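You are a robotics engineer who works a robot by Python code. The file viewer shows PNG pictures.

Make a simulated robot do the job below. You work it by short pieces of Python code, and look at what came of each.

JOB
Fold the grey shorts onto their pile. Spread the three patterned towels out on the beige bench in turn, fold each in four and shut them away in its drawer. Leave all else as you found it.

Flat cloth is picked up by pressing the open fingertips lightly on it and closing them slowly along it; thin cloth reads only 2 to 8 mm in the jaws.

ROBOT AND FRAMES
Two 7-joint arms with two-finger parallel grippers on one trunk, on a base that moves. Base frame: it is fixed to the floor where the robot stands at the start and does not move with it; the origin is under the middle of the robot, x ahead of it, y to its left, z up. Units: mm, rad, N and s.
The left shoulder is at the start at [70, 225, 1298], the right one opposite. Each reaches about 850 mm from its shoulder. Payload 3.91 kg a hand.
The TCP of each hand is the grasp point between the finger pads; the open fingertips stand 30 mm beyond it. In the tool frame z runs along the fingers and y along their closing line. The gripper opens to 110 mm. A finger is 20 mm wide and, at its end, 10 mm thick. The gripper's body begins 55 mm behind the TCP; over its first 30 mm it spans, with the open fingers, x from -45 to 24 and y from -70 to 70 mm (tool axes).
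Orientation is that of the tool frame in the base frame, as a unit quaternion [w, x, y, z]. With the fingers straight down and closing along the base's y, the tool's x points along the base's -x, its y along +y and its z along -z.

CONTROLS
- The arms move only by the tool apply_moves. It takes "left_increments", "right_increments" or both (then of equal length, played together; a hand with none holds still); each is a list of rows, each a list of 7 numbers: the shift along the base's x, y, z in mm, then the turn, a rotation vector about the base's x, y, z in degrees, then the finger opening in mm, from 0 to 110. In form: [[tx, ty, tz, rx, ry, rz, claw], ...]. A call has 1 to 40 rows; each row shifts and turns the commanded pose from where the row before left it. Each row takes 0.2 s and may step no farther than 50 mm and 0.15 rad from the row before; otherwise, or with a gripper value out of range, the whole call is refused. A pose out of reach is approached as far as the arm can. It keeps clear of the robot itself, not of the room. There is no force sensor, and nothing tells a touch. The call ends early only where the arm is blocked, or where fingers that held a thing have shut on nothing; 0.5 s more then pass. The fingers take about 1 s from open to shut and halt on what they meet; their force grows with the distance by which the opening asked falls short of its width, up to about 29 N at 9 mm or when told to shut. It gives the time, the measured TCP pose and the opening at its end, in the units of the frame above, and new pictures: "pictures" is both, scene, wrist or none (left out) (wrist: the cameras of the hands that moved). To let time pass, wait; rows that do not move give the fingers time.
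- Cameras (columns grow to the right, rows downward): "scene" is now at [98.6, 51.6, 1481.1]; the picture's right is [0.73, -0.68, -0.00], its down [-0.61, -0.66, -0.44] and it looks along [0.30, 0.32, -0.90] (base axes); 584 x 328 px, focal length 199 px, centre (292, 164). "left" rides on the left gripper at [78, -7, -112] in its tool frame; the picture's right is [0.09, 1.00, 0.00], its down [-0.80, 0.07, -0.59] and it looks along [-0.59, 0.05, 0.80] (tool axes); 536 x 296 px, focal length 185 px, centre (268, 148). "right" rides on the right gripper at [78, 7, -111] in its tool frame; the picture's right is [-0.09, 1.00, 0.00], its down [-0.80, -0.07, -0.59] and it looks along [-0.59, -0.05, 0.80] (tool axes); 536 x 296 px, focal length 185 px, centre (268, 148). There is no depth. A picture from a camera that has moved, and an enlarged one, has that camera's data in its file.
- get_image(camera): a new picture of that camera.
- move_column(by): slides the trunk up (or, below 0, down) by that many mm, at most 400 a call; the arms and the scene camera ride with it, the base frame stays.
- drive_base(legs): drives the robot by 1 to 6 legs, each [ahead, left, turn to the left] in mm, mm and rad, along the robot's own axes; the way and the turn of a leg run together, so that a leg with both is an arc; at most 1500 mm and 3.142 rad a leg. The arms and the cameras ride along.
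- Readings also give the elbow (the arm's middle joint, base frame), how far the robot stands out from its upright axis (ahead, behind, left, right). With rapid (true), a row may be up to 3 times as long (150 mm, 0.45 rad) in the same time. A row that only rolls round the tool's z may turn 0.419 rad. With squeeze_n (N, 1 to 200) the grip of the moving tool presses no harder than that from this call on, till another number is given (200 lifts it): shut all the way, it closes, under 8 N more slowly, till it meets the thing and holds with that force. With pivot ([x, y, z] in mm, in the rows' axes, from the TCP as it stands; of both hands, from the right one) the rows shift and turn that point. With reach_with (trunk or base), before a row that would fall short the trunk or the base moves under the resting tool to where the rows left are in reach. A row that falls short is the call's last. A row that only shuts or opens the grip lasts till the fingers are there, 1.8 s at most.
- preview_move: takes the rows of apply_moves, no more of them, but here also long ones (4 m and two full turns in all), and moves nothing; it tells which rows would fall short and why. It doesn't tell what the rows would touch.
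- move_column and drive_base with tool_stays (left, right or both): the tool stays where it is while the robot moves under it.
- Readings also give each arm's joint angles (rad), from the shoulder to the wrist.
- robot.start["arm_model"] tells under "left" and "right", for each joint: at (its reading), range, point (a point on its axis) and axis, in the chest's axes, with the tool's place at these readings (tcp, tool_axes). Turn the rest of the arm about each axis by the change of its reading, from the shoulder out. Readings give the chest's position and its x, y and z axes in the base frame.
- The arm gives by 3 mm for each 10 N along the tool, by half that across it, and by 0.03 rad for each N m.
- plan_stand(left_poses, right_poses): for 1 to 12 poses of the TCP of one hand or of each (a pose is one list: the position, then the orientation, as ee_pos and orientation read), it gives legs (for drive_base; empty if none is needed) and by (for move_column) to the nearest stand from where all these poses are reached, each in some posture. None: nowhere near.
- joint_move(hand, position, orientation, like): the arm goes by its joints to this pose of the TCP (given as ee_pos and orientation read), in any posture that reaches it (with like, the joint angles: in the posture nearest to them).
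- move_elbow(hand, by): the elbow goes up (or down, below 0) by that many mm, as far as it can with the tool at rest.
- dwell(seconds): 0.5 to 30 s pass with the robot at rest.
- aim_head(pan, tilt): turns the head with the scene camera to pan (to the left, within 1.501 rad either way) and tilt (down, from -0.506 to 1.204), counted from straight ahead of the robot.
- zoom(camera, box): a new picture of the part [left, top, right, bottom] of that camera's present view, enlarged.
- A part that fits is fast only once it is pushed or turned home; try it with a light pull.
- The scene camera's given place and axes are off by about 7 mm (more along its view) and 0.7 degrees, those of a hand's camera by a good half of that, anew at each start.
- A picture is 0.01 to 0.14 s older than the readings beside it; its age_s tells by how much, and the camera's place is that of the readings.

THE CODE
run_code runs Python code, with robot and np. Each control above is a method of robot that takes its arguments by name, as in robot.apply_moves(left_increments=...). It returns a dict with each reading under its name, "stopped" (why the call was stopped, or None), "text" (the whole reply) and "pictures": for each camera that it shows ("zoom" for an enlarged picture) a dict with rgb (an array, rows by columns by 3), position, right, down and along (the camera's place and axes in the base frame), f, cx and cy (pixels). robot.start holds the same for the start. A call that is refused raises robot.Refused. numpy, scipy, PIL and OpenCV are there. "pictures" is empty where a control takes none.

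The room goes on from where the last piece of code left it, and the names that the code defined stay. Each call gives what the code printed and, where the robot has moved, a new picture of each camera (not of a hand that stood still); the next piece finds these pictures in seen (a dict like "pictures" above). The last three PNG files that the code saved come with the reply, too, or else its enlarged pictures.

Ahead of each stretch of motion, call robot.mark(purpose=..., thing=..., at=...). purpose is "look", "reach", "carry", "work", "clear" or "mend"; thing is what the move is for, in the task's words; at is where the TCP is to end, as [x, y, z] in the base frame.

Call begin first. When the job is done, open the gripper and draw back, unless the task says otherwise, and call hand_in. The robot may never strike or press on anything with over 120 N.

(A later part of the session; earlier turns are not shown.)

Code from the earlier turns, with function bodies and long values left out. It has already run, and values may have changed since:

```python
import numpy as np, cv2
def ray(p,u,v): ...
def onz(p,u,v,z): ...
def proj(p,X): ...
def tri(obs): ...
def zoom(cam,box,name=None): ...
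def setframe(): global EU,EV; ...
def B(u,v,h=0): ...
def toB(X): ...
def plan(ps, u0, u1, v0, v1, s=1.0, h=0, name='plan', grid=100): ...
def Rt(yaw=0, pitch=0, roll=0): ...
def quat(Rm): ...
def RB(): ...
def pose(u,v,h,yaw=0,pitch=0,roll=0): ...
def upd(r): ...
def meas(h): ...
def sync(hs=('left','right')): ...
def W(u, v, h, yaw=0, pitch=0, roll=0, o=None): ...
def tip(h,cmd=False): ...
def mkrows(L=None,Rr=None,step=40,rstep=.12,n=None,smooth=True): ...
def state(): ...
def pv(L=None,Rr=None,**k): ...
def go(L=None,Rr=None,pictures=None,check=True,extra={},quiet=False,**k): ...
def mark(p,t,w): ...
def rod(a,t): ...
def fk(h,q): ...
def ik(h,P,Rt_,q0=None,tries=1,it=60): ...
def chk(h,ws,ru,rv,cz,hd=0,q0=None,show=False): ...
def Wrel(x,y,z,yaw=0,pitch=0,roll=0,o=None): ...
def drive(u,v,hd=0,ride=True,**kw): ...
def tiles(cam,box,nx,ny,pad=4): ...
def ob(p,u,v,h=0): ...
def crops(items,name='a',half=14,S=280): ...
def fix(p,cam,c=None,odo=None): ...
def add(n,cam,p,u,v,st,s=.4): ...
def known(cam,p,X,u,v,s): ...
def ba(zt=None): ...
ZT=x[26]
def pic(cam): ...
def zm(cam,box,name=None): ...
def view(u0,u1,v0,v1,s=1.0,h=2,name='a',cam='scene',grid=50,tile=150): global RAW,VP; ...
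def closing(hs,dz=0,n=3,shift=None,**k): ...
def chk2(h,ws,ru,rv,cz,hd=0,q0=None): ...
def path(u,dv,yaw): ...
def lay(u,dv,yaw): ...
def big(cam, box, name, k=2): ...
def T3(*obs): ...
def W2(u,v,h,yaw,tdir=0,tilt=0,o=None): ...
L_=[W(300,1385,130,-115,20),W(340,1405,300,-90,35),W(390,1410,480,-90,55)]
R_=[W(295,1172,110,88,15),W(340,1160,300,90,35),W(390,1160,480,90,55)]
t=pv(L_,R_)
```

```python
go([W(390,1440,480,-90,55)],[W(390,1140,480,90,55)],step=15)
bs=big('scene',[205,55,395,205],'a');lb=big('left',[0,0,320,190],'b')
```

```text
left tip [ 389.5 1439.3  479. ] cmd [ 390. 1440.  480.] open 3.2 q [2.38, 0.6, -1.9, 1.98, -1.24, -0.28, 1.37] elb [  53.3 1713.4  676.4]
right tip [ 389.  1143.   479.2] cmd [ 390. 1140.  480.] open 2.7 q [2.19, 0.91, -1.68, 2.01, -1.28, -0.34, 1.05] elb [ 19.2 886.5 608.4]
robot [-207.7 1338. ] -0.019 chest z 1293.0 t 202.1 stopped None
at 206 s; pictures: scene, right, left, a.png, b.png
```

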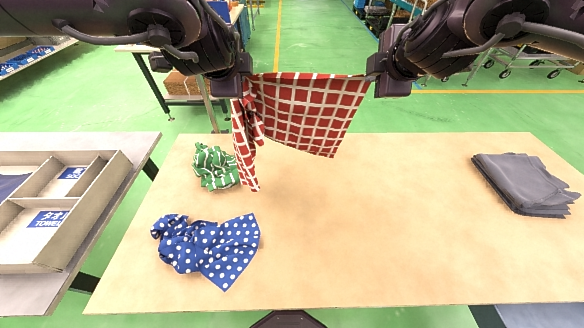

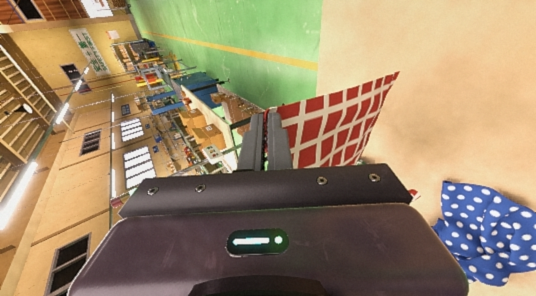

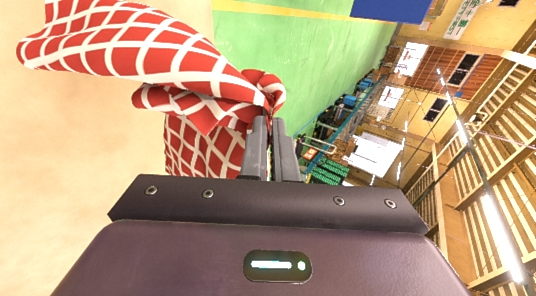

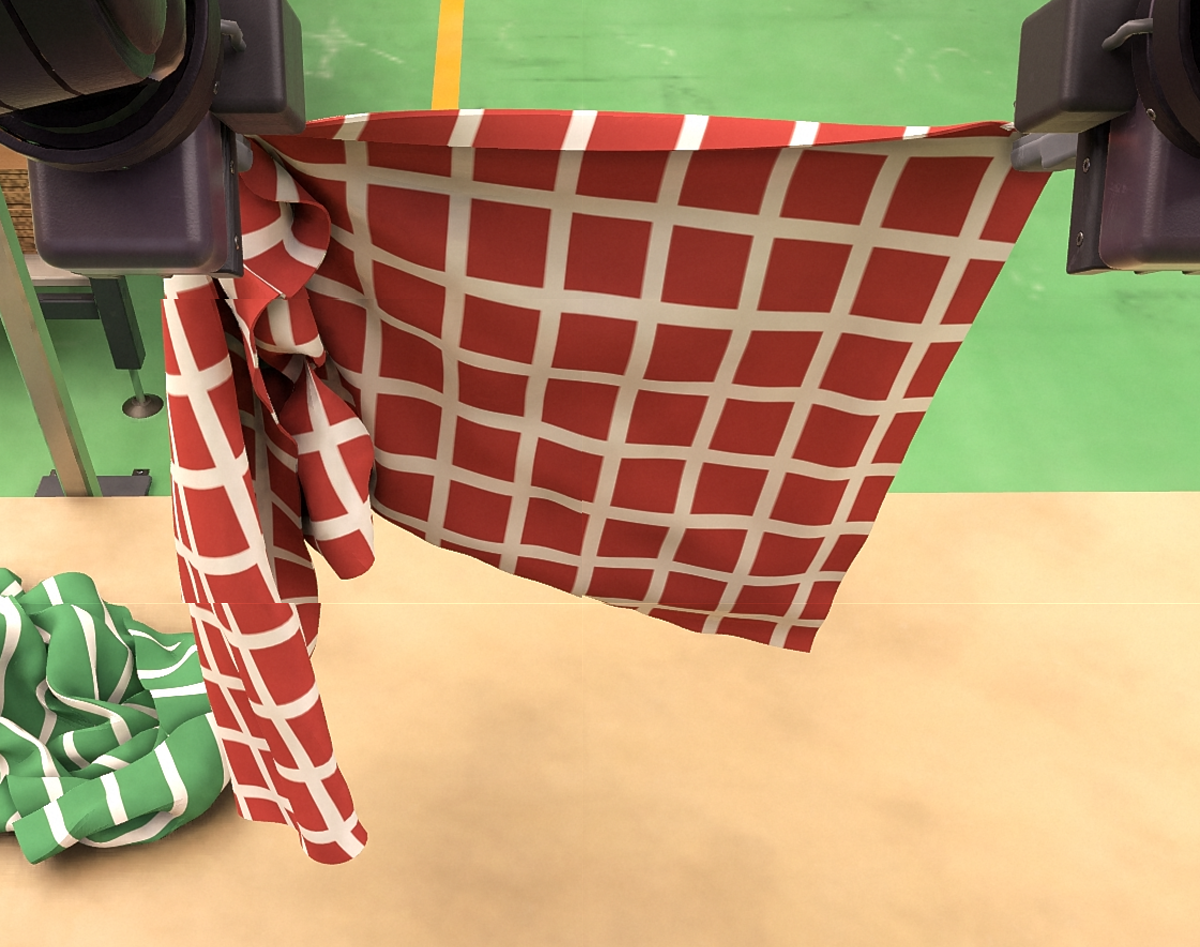

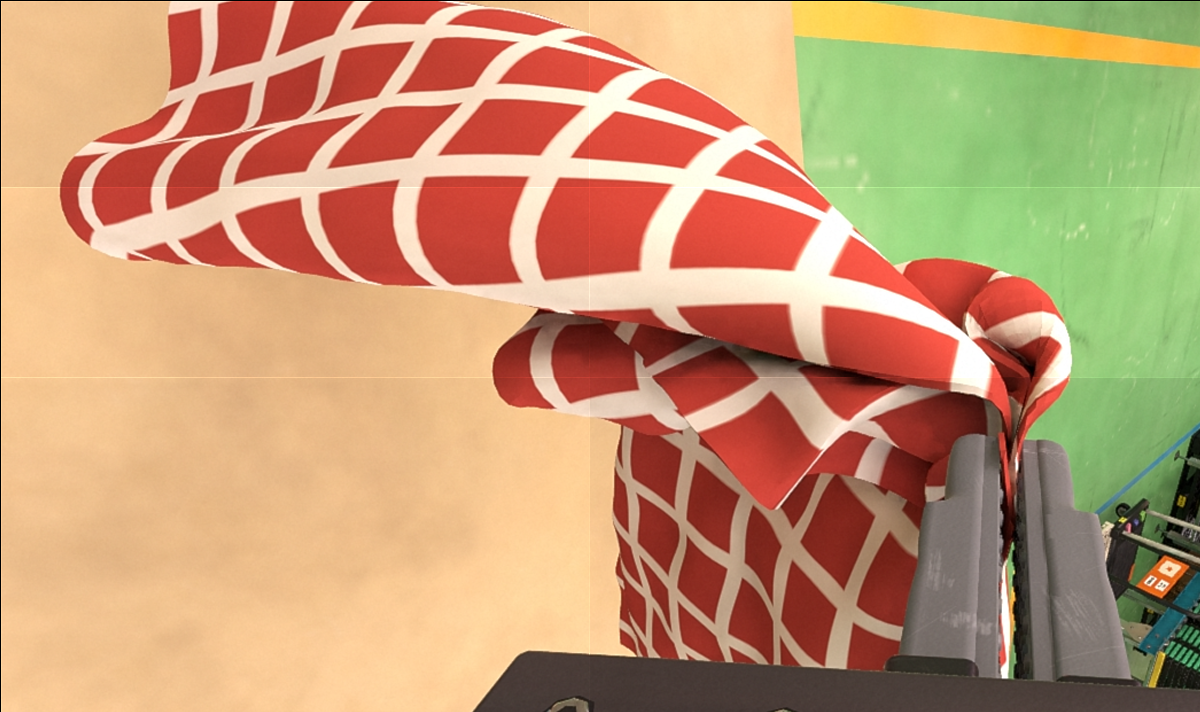

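```python
mark('mend','red checked towel',W(330,1420,330,-90,55))
go([W(390,1400,480,-90,55),W(388,1392,482,-90,55,0,50),W(330,1430,450,-90,50,0,60)],[W(390,1150,490,90,55),W(390,1150,500,90,55),W(400,1150,520,90,55)],n=[2,4,3])
upd(robot.dwell(seconds=1.0))
bs=big('scene',[250,45,420,235],'a')
```

```text
left tip [ 330.1 1430.   448.4] cmd [ 330. 1430.  450.] open 60.4 q [2.49, 0.56, -1.95, 2.15, -1.26, -0.16, 1.58] elb [  35.4 1703.2  700.4]
right tip [ 400.3 1150.5  519.3] cmd [ 400. 1150.  520.] open 2.7 q [2.3, 0.82, -1.73, 1.91, -1.29, -0.25, 1.05] elb [ 20.2 904.6 637.5]
robot [-207.8 1338. ] -0.019 chest z 1292.8 t 208.6 stopped None
at 213 s; pictures: scene, right, left, a.png
```

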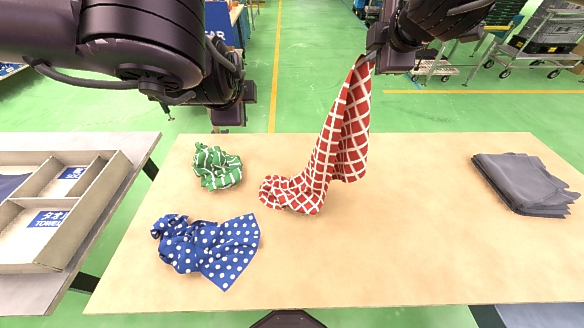

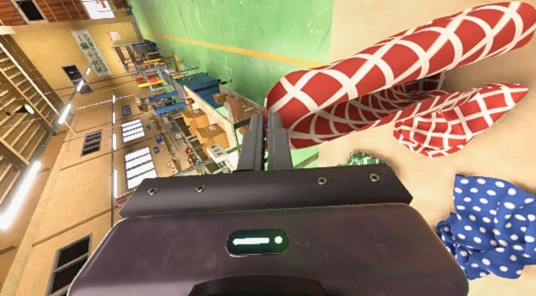

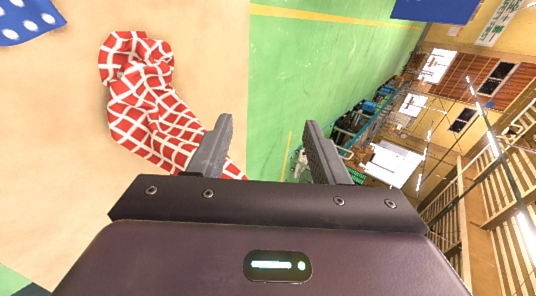

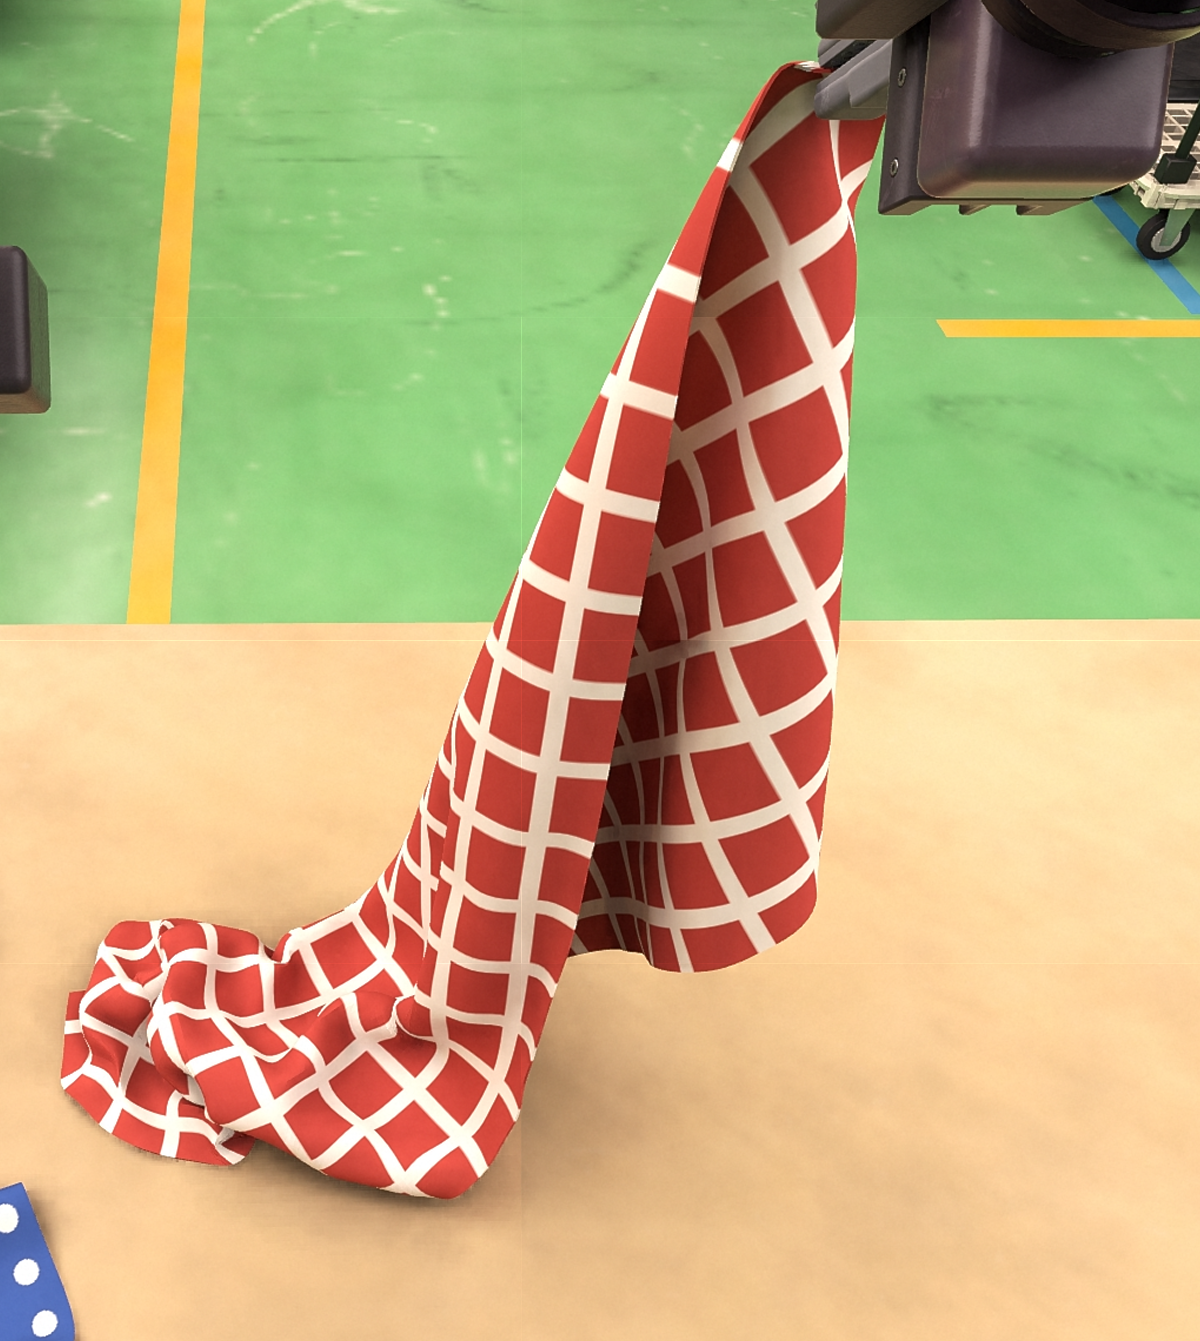

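```python
bs=big('scene',[252,165,332,222],'a');lb=big('left',[85,20,215,185],'b');rb=big('right',[380,70,536,170],'c')
```

```text
at 213 s; pictures: a.png, b.png, c.png
```

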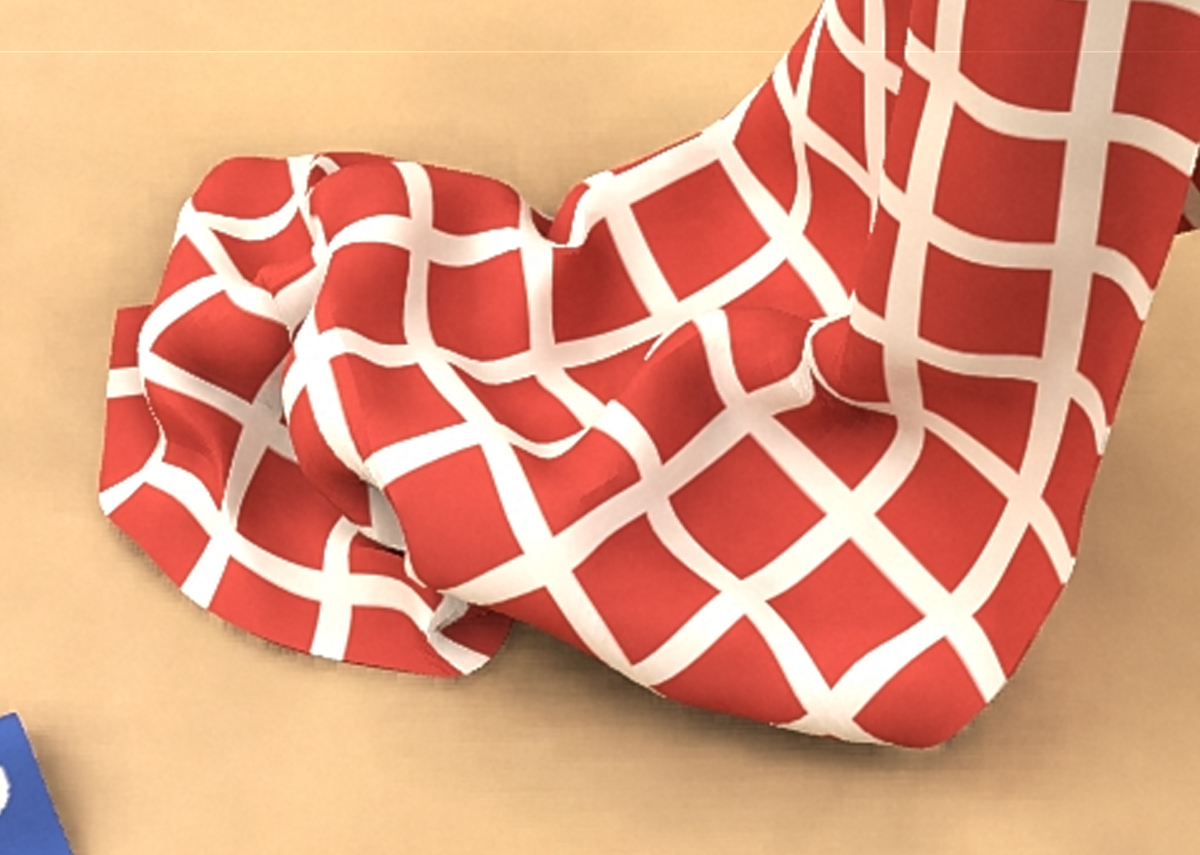

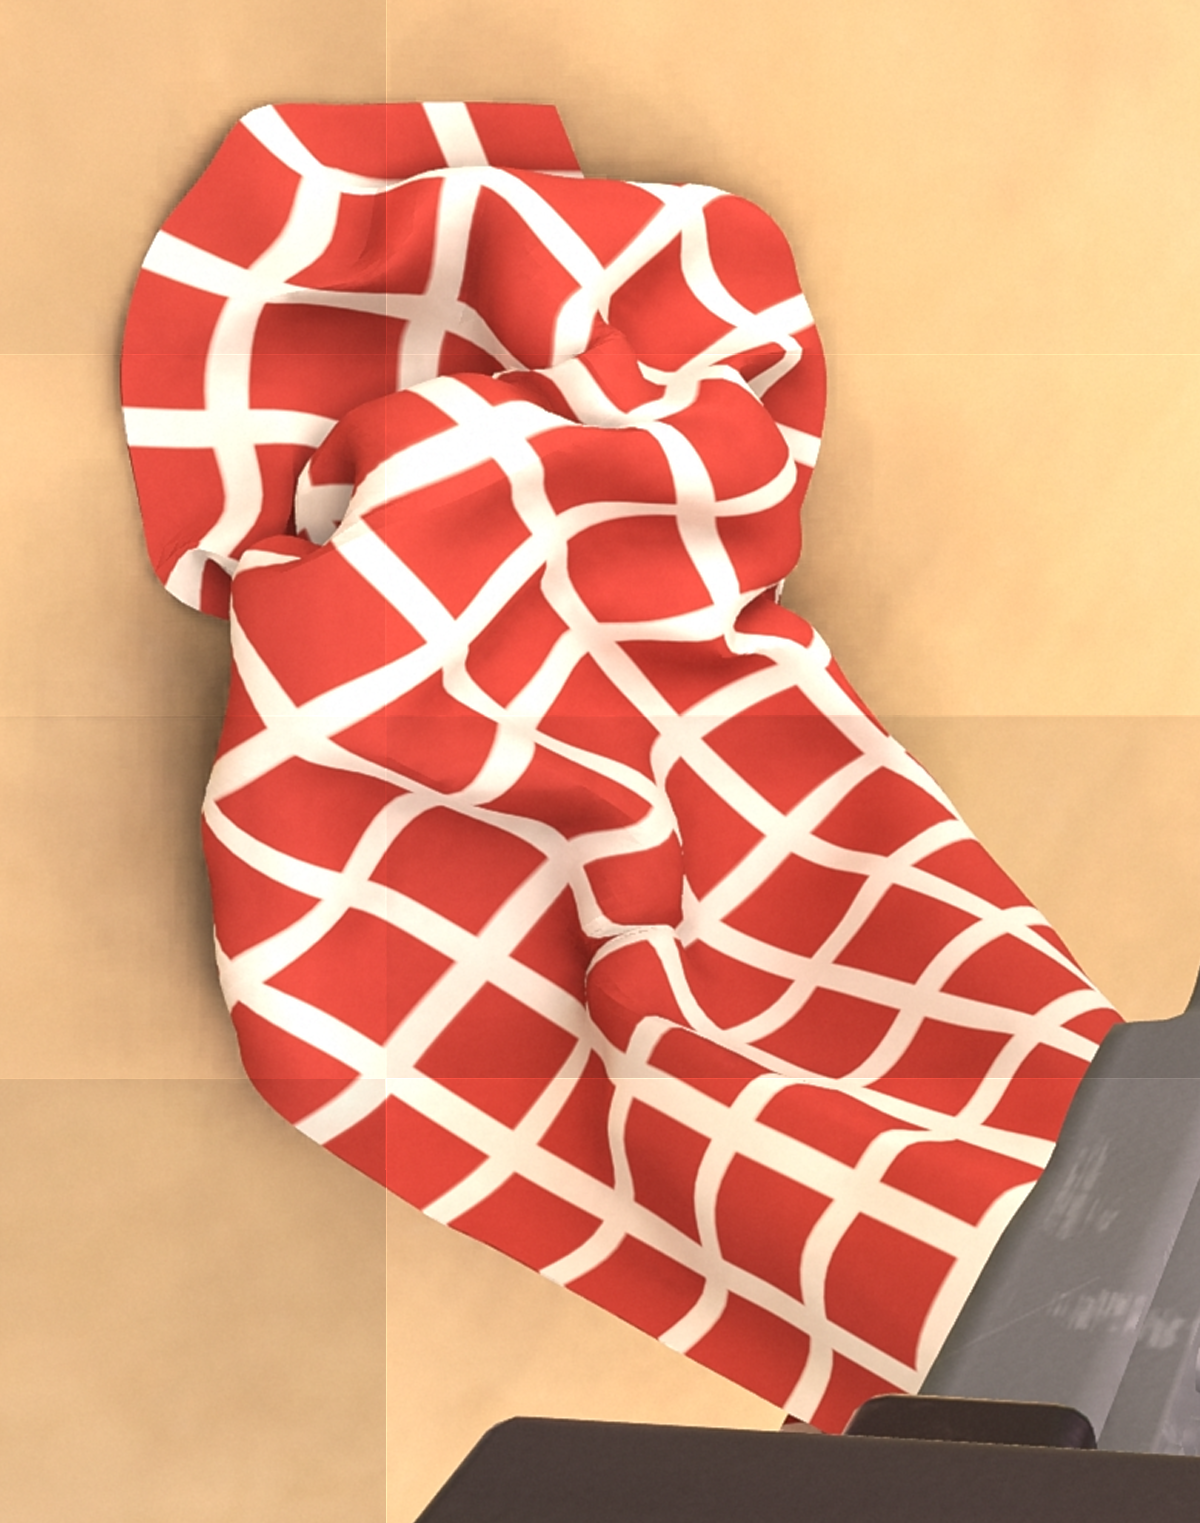

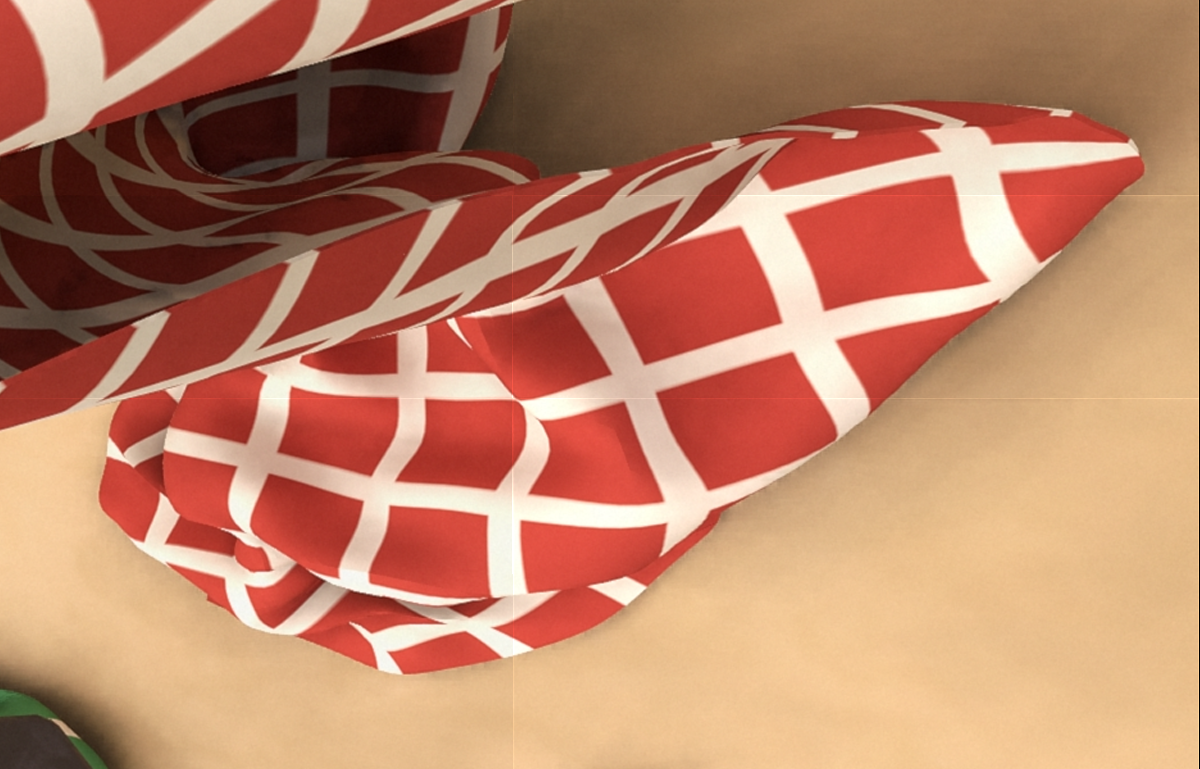

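```python
print(T3((bs,117,310),(lb,555,105)),T3((bs,108,382),(lb,445,103)),T3((bs,105,503),(lb,256,112)),T3((bs,150,325),(lb,560,185)))
c=toB(onz(bs,117,310,ZT+3));c2=toB(onz(bs,108,382,ZT+3));print(c,c2)
wl=W2(c[0]-14,c[1]+8,35,-180,-90,4,36)
mark('reach','red checked towel',wl)
go([W(370,1450,250,-130,25,0,45),W2(c[0]-14,c[1]+12,100,-175,-90,4,36),wl],None)
lb=big('left',[170,40,370,170],'a')
```

```text
(array([ 425., 1451.,   -4.]), array([1.2, 1.2])) (array([ 400., 1451.,   -4.]), array([1.1, 1.1])) (array([ 362., 1449.,   -5.]), array([0.7, 0.7])) (array([ 414., 1437.,    8.]), array([4.2, 4.2]))
[ 418.9 1450.3    3. ] [ 395.  1450.7    3. ]
left tip [ 405.3 1459.2   33.8] cmd [ 404.9 1458.3   35. ] open 37.4 q [1.5, 0.18, -2.19, 0.86, -0.96, 0.38, -0.73] elb [ 165.  1594.1  461.4]
right tip [ 399.4 1150.7  519.2] cmd [ 400. 1150.  520.] open 2.7 q [2.3, 0.82, -1.73, 1.92, -1.29, -0.25, 1.05] elb [ 20.  903.6 638.4]
robot [-207.7 1338. ] -0.019 chest z 1294.0 t 217.9 stopped None
at 218 s; pictures: scene, left, a.png
```

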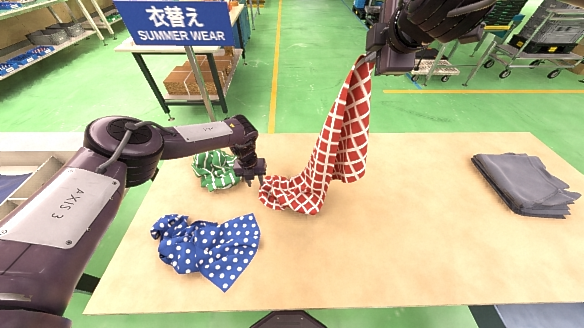

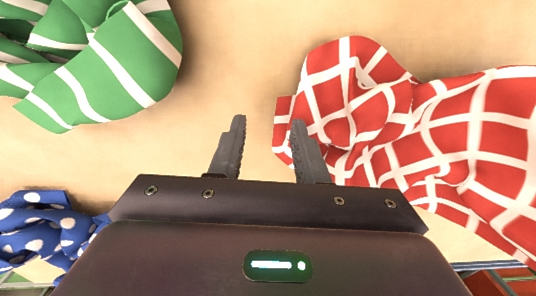

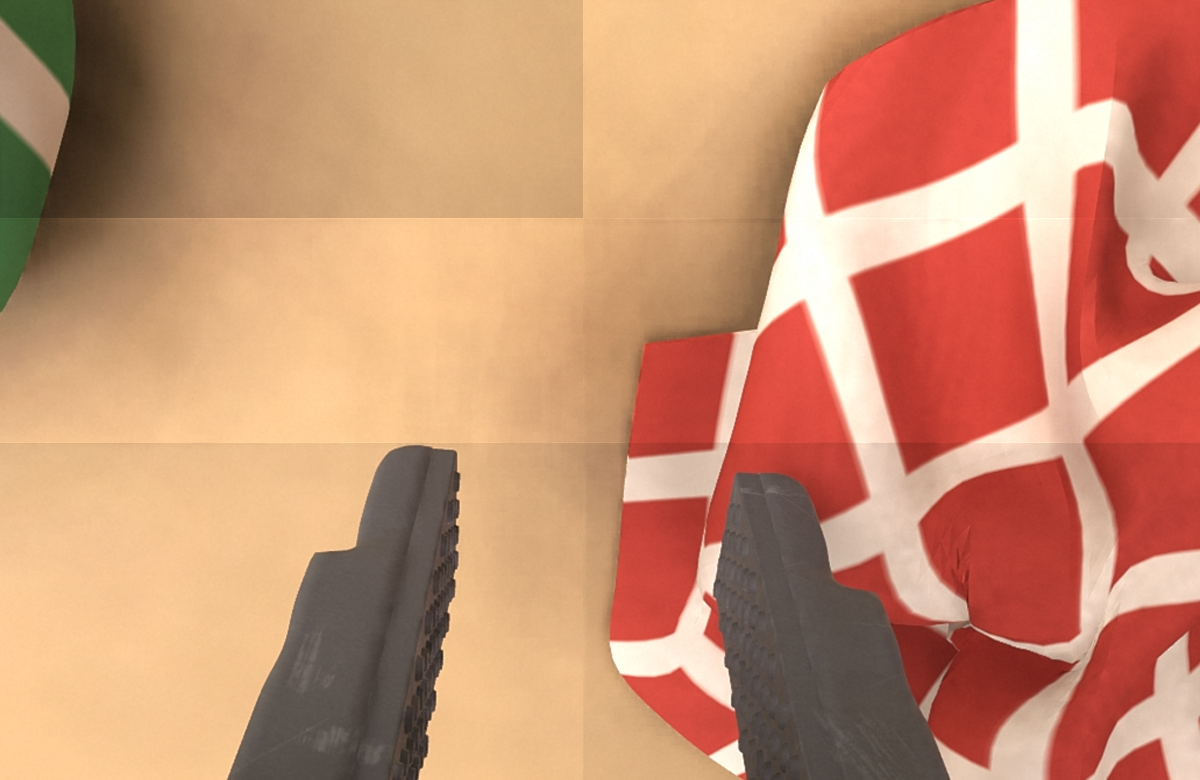

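```python
view(370,470,1390,1500,s=6,cam='left',h=3,name='b',tile=250,grid=10)
go([W2(406,1464,6,-180,-90,4,36),W2(406,1447,5,-180,-90,4,36),W2(406,1446,0.5,-180,-90,4,36)],None,step=[15,9,5],smooth=False,quiet=True)
closing(['left'],n=4,shift={'left':-3*EV})
zm('left',[200,70,340,160],'a');
```

```text
left tip [ 407.  1442.7    3.4] cmd [ 406.  1443.     0.5] open 0.0 q [1.41, 0.08, -2.22, 0.7, -0.92, 0.42, -0.74] elb [ 162.  1564.2  434.4]
right tip [ 398.8 1150.2  519.5] cmd [ 400. 1150.  520.] open 2.7 q [2.3, 0.82, -1.73, 1.91, -1.29, -0.25, 1.05] elb [ 20.  903.6 638.4]
robot [-207.7 1337.9] -0.019 chest z 1294.0 t 221.5 stopped None
at 222 s; pictures: scene, left, b.png, a.png
```

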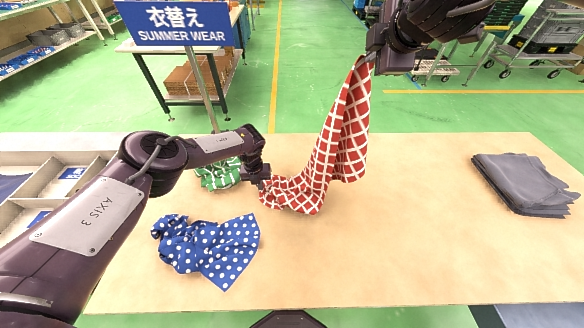

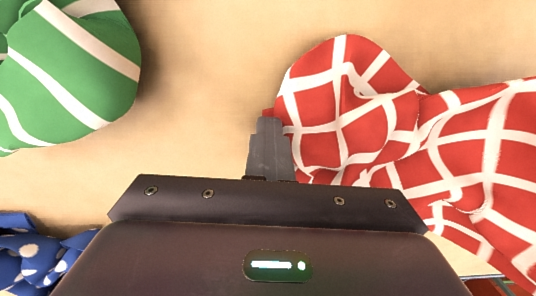

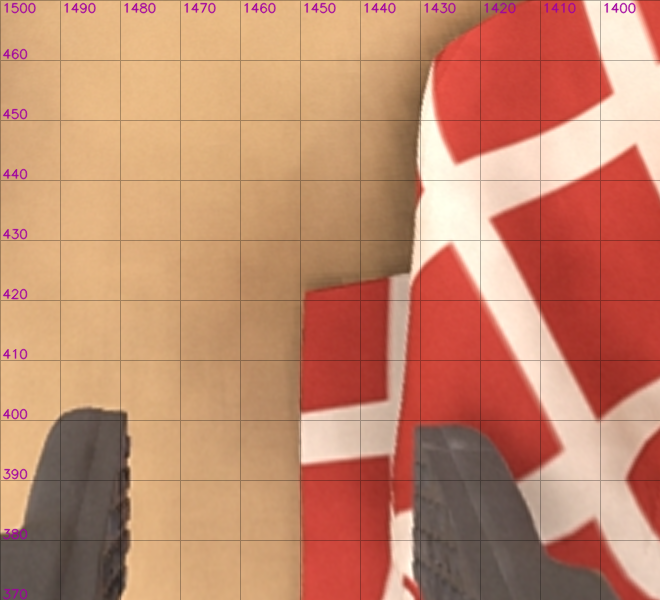

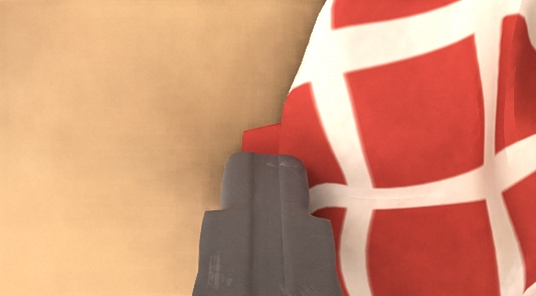

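```python
mark('mend','red checked towel',W(420,1210,800,90,75))
L_=[W2(404,1452,30,-180,-90,4,30),W(340,1480,120,-140,10,0,45),W(280,1480,170,-110,20,0,50)]
R_=[W(400,1160,560,90,57),W(410,1190,680,90,66),W(420,1210,790,90,75)]
t=pv(L_,R_)
if 'fall short' not in t:
    go(L_,R_);bs=big('scene',[245,100,375,235],'a')
```

```text
13 rows: every row is in reach
left tip [ 279.5 1481.6  169.1] cmd [ 280. 1480.  170.] open 49.0 q [1.65, 0.77, -1.81, 2.03, -1.26, -0.36, 0.9] elb [  99.6 1753.2  507.4]
right tip [ 419.4 1211.1  789.5] cmd [ 420. 1210.  790.] open 2.7 q [2.62, 0.46, -1.73, 1.37, -1.24, -0.16, 0.89] elb [ -3.9 995.9 734.4]
robot [-207.7 1338. ] -0.019 chest z 1292.9 t 225.4 stopped None
at 230 s; pictures: scene, right, left, a.png
```

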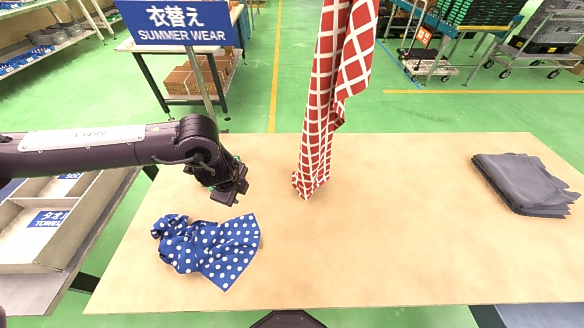

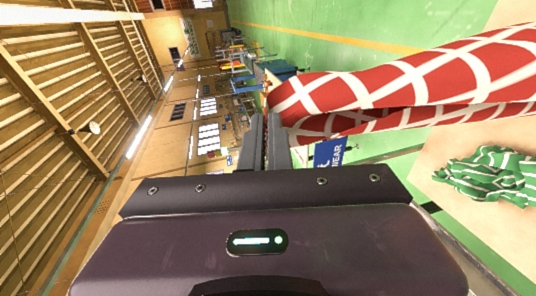

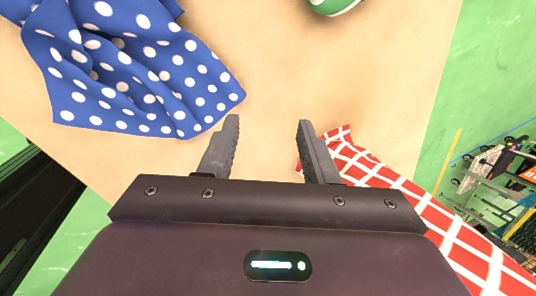

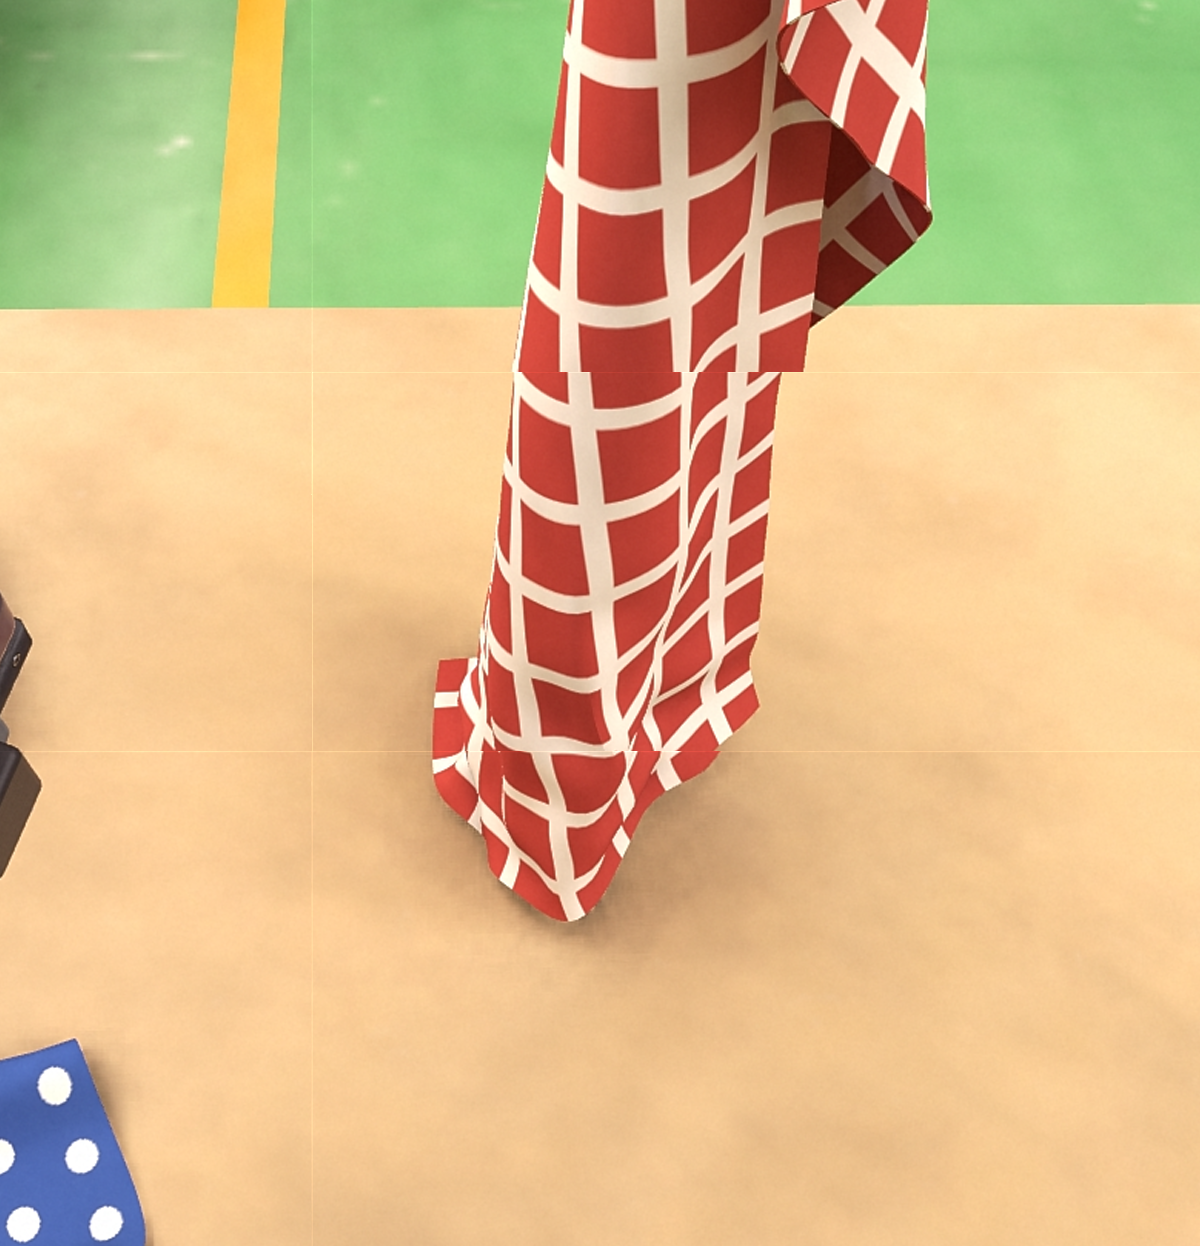

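```python
print(toB(onz(bs,758,708,ZT+3)),toB(onz(bs,440,660,ZT+3)))
L_=[W(250,1400,140,-90,20,0,45),W(230,1330,120,-70,20,0,45)]
R_=[W(470,1245,730,90,72),W(530,1290,660,90,68)]
t=pv(L_,R_,step=30)
if 'fall short' not in t:
    go(L_,R_,step=30);bs=big('scene',[260,130,370,225],'a')
```

```text
[ 462.7 1160.8    3. ] [ 493.8 1311.     3. ]
8 rows: every row is in reach
left tip [ 229.3 1330.9  119.4] cmd [ 230. 1330.  120.] open 46.1 q [1.62, 0.19, -1.93, 1.87, -1.26, -0.41, 2.04] elb [ 166.4 1595.9  500.4]
right tip [ 529.3 1290.2  659.2] cmd [ 530. 1290.  660.] open 2.7 q [2.34, 0.17, -1.82, 1.1, -1.09, -0.22, 0.92] elb [  75.5 1075.8  698.4]
robot [-207.7 1338. ] -0.019 chest z 1292.1 t 233.0 stopped None
at 236 s; pictures: scene, right, left, a.png
```

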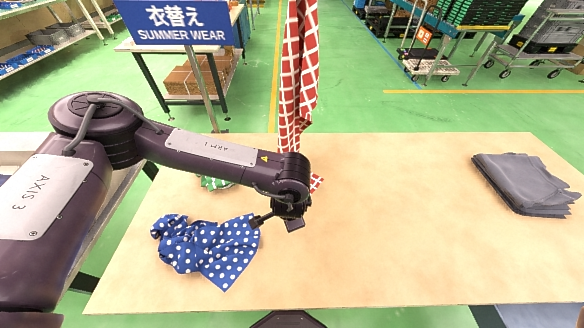

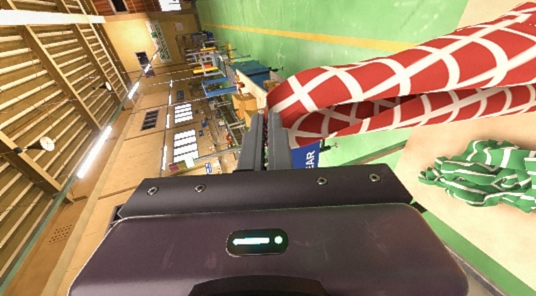

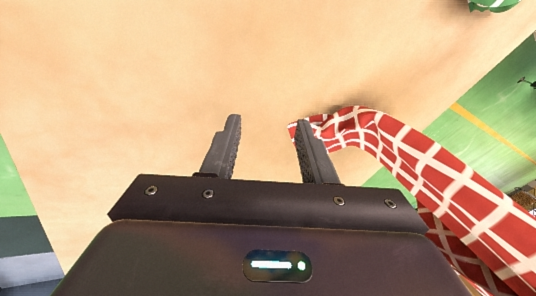

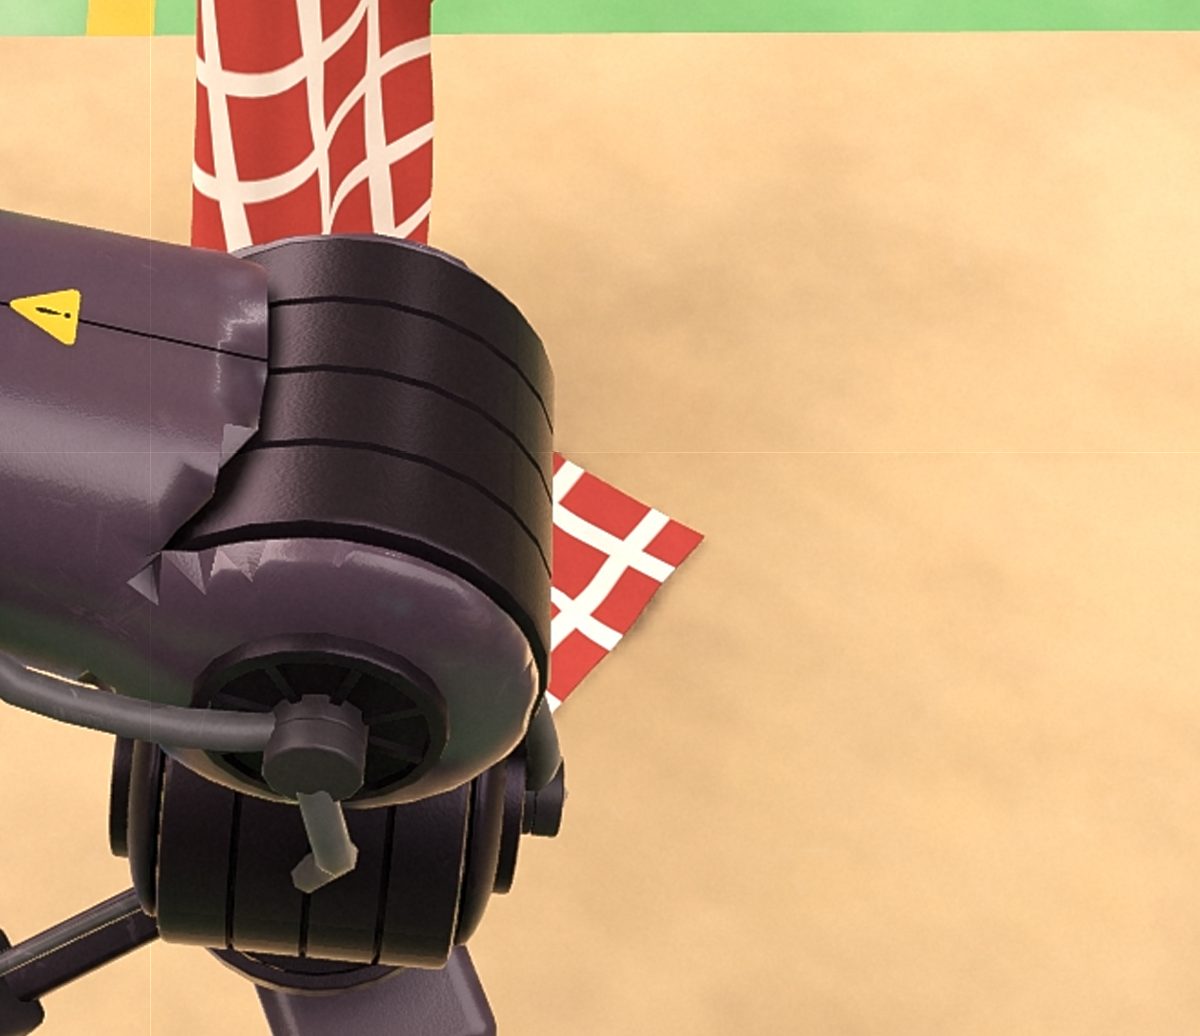

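```python
c=toB(onz(bs,705,537,ZT+3));c1=toB(onz(bs,578,465,ZT+3));c2=toB(onz(bs,615,645,ZT+3));print(c,c1,c2)
el=(c1-c)[:2];el/=np.linalg.norm(el);es=np.array([-el[1],el[0]]);print(np.degrees(np.arctan2(el[1],el[0])),np.degrees(np.arctan2(*(c2-c)[1::-1])))
g=c[:2]+16*el+27*es;yawB=np.degrees(np.arctan2(el[1],el[0]))-180
mark('reach','red checked towel',W(g[0],g[1],2,yawB))
drive(-100,1220,tool_stays='right')
wl=W(g[0],g[1],30,yawB,0,0,42)
go([W(g[0]-50,g[1]-10,90,yawB+15,5,0,42),wl],None)
view(g[0]-70,g[0]+70,g[1]-70,g[1]+70,s=5,cam='left',h=3,name='a',tile=250,grid=10);print(g,yawB)
```

```text
[ 448.7 1173.5    3. ] [ 485.7 1220.6    3. ] [ 398.1 1214.4    3. ]
51.82562243454868 141.0264534567796
left tip [ 335.  1221.   119.6] cmd [ 335.  1221.   119.6] open 46.1 q [1.61, 0.19, -1.93, 1.86, -1.26, -0.41, 2.03] elb [ 267.2 1484.5  500.4]
right tip [ 526.3 1290.9  659.5] cmd [ 526.3 1290.9  659.5] open 2.7 q [2.45, -0.02, -1.69, 1.23, -1.36, -0.25, 1.24] elb [ 161.5 1020.7  723.4]
robot [ -98.5 1219.8] -0.0 chest z 1293.0 t 241.0 stopped None
left tip [ 437.7 1201.6   29.3] cmd [ 437.3 1202.7   30. ] open 43.0 q [1.5, -0.12, -2.2, 0.95, -1.01, 0.28, 0.5] elb [ 262.9 1393.   463.4]
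right tip [ 527.2 1289.1  659.3] cmd [ 526.3 1290.9  659.5] open 2.7 q [2.45, -0.02, -1.69, 1.23, -1.36, -0.26, 1.24] elb [ 161.5 1020.7  724.4]
robot [ -98.5 1219.8] -0.0 chest z 1294.2 t 244.2 stopped None
[ 437.3 1202.7] -128.17437756545132
at 245 s; pictures: scene, left, a.png
```

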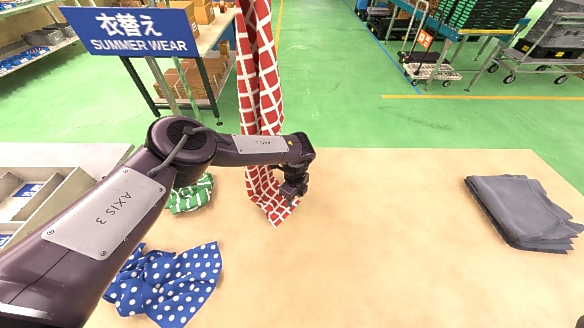

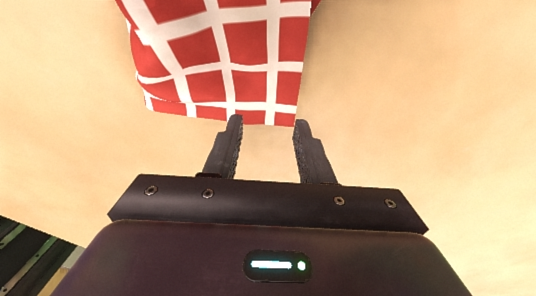

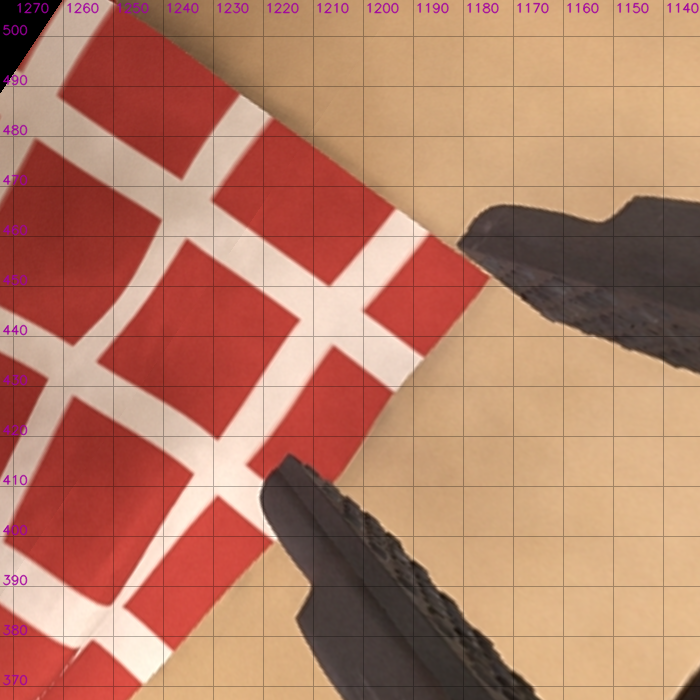

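```python
go([W(437.5,1205,10,-126,0,0,42),W(437.5,1205,0.8,-126,0,0,42)],None,step=[20,6])
closing(['left'],n=4)
zm('left',[200,70,340,160],'a');
```

```text
left tip [ 438.6 1203.6    2.9] cmd [ 437.5 1205.     0.8] open 40.1 q [1.41, -0.14, -2.18, 0.84, -1.01, 0.25, 0.48] elb [ 257.8 1386.8  438.4]
right tip [ 527.  1289.4  659.3] cmd [ 526.3 1290.9  659.5] open 2.7 q [2.45, -0.02, -1.69, 1.23, -1.36, -0.26, 1.24] elb [ 162.5 1020.5  724.4]
robot [ -98.5 1219.8] -0.0 chest z 1293.8 t 246.8 stopped None
left tip [ 438.2 1203.9    2.9] cmd [ 437.5 1205.     0.8] open 2.7 q [1.42, -0.14, -2.18, 0.85, -1.01, 0.25, 0.48] elb [ 258.  1387.7  438.4]
right tip [ 526.4 1289.6  659.7] cmd [ 526.3 1290.9  659.5] open 2.7 q [2.45, -0.02, -1.69, 1.23, -1.36, -0.26, 1.24] elb [ 162.5 1020.5  724.4]
robot [ -98.5 1219.8] -0.0 chest z 1293.8 t 254.0 stopped None
at 254 s; pictures: scene, left, a.png
```

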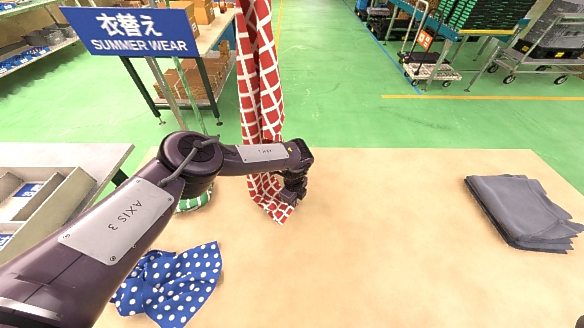

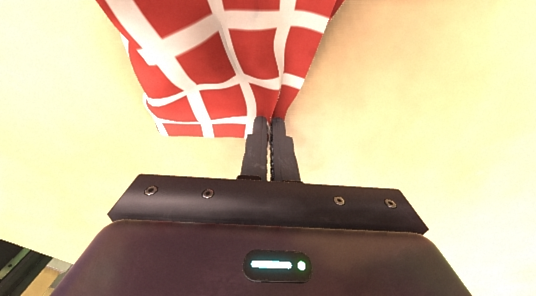

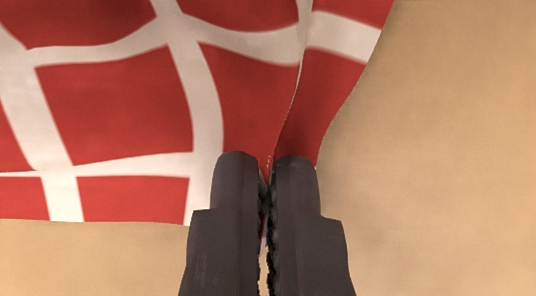

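```python
mark('work','red checked towel',W(400,1370,420,90,30))
L_=[W(425,1230,130,-140,0),W(400,1320,290,-195,10),W(380,1400,420,-270,25)]
R_=[W(520,1180,630,90,64),W(450,980,530,90,45),W(380,770,430,90,30)]
t=pv(L_,R_,rstep=.14)
if 'fall short' not in t:
    go(L_,R_,rstep=.14);drive(-200,980)
```

```text
21 rows: right hand would fall short: row 19, 20, 21 (row 19: joint 1, 5 at its end (1 is at the shoulder); short by 18.0 mm and 0.017 rad; another posture of the arm reaches the last pose; with reach_with the robot looks for a place from which the rows are in reach)
at 254 s; pictures: scene
```

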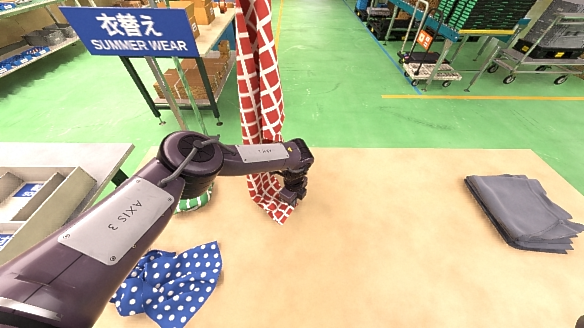

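```python
for pr,hh in((50,420),(60,420),(45,380)):
    L_=[W(425,1230,130,-140,0),W(410,1320,290,-195,20),W(410,1400,hh,-270,pr)]
    R_=[W(520,1180,630,90,66),W(460,980,530,90,60),W(410,780,hh,90,pr)]
    t=pv(L_,R_,rstep=.14)
    if 'fall short' not in t:
        go(L_,R_,rstep=.14);drive(-200,980);break
```

```text
22 rows: every row is in reach
left tip [ 411.2 1400.1  419.2] cmd [ 410. 1400.  420.] open 2.7 q [2.58, 0.88, -2.12, 2.35, -1.19, -0.24, -1.74] elb [  86.8 1665.1  663.4]
right tip [411.8 780.  420.6] cmd [410. 780. 420.] open 2.7 q [2.49, 1.76, -1.94, 2.07, -1.28, -0.16, 0.29] elb [-47.3 696.9 461.4]
robot [ -98.5 1219.7] -0.0 chest z 1293.8 t 259.6 stopped None
left tip [ 307.1 1150.8  419.5] cmd [ 307.1 1150.8  419.5] open 2.7 q [2.58, 0.88, -2.12, 2.36, -1.19, -0.25, -1.74] elb [ -15.5 1419.7  662.4]
right tip [304.2 530.7 420.3] cmd [304.2 530.7 420.3] open 2.7 q [2.49, 1.76, -1.94, 2.07, -1.29, -0.16, 0.29] elb [-155.7  451.6  461.4]
robot [-204.4  976.6] -0.003 chest z 1293.8 t 262.6 stopped None
at 263 s; pictures: scene, right, left
```

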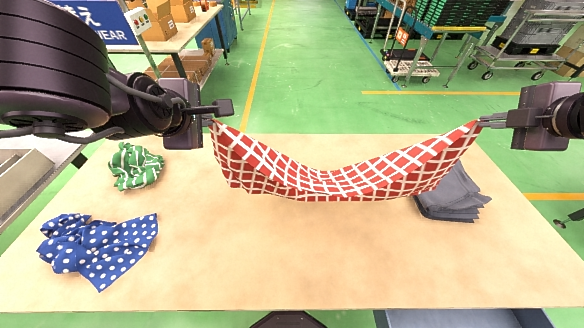

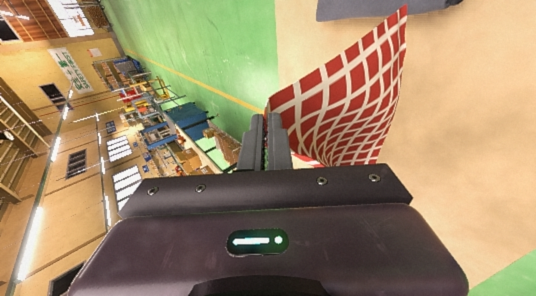

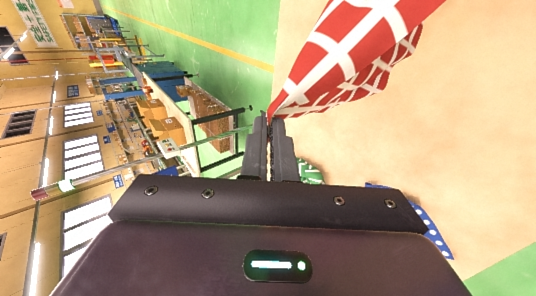

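```python
go([W(490,1360,400,90,50)],[W(490,610,400,90,50)],step=35)
bs=big('scene',[140,100,440,215],'a')
```

```text
left tip [ 489.9 1362.   400.2] cmd [ 490. 1360.  400.] open 2.7 q [2.24, 1.11, -2.15, 1.58, -0.81, -0.1, -2.68] elb [  -9.7 1460.3  578.4]
right tip [491.7 609.9 399. ] cmd [490. 610. 400.] open 2.7 q [2.19, 1.06, -2.09, 1.59, -0.82, -0.13, 0.5] elb [ -1.4 494.5 580.4]
robot [-204.4  976.6] -0.003 chest z 1293.6 t 268.8 stopped None
at 272 s; pictures: scene, right, left, a.png
```

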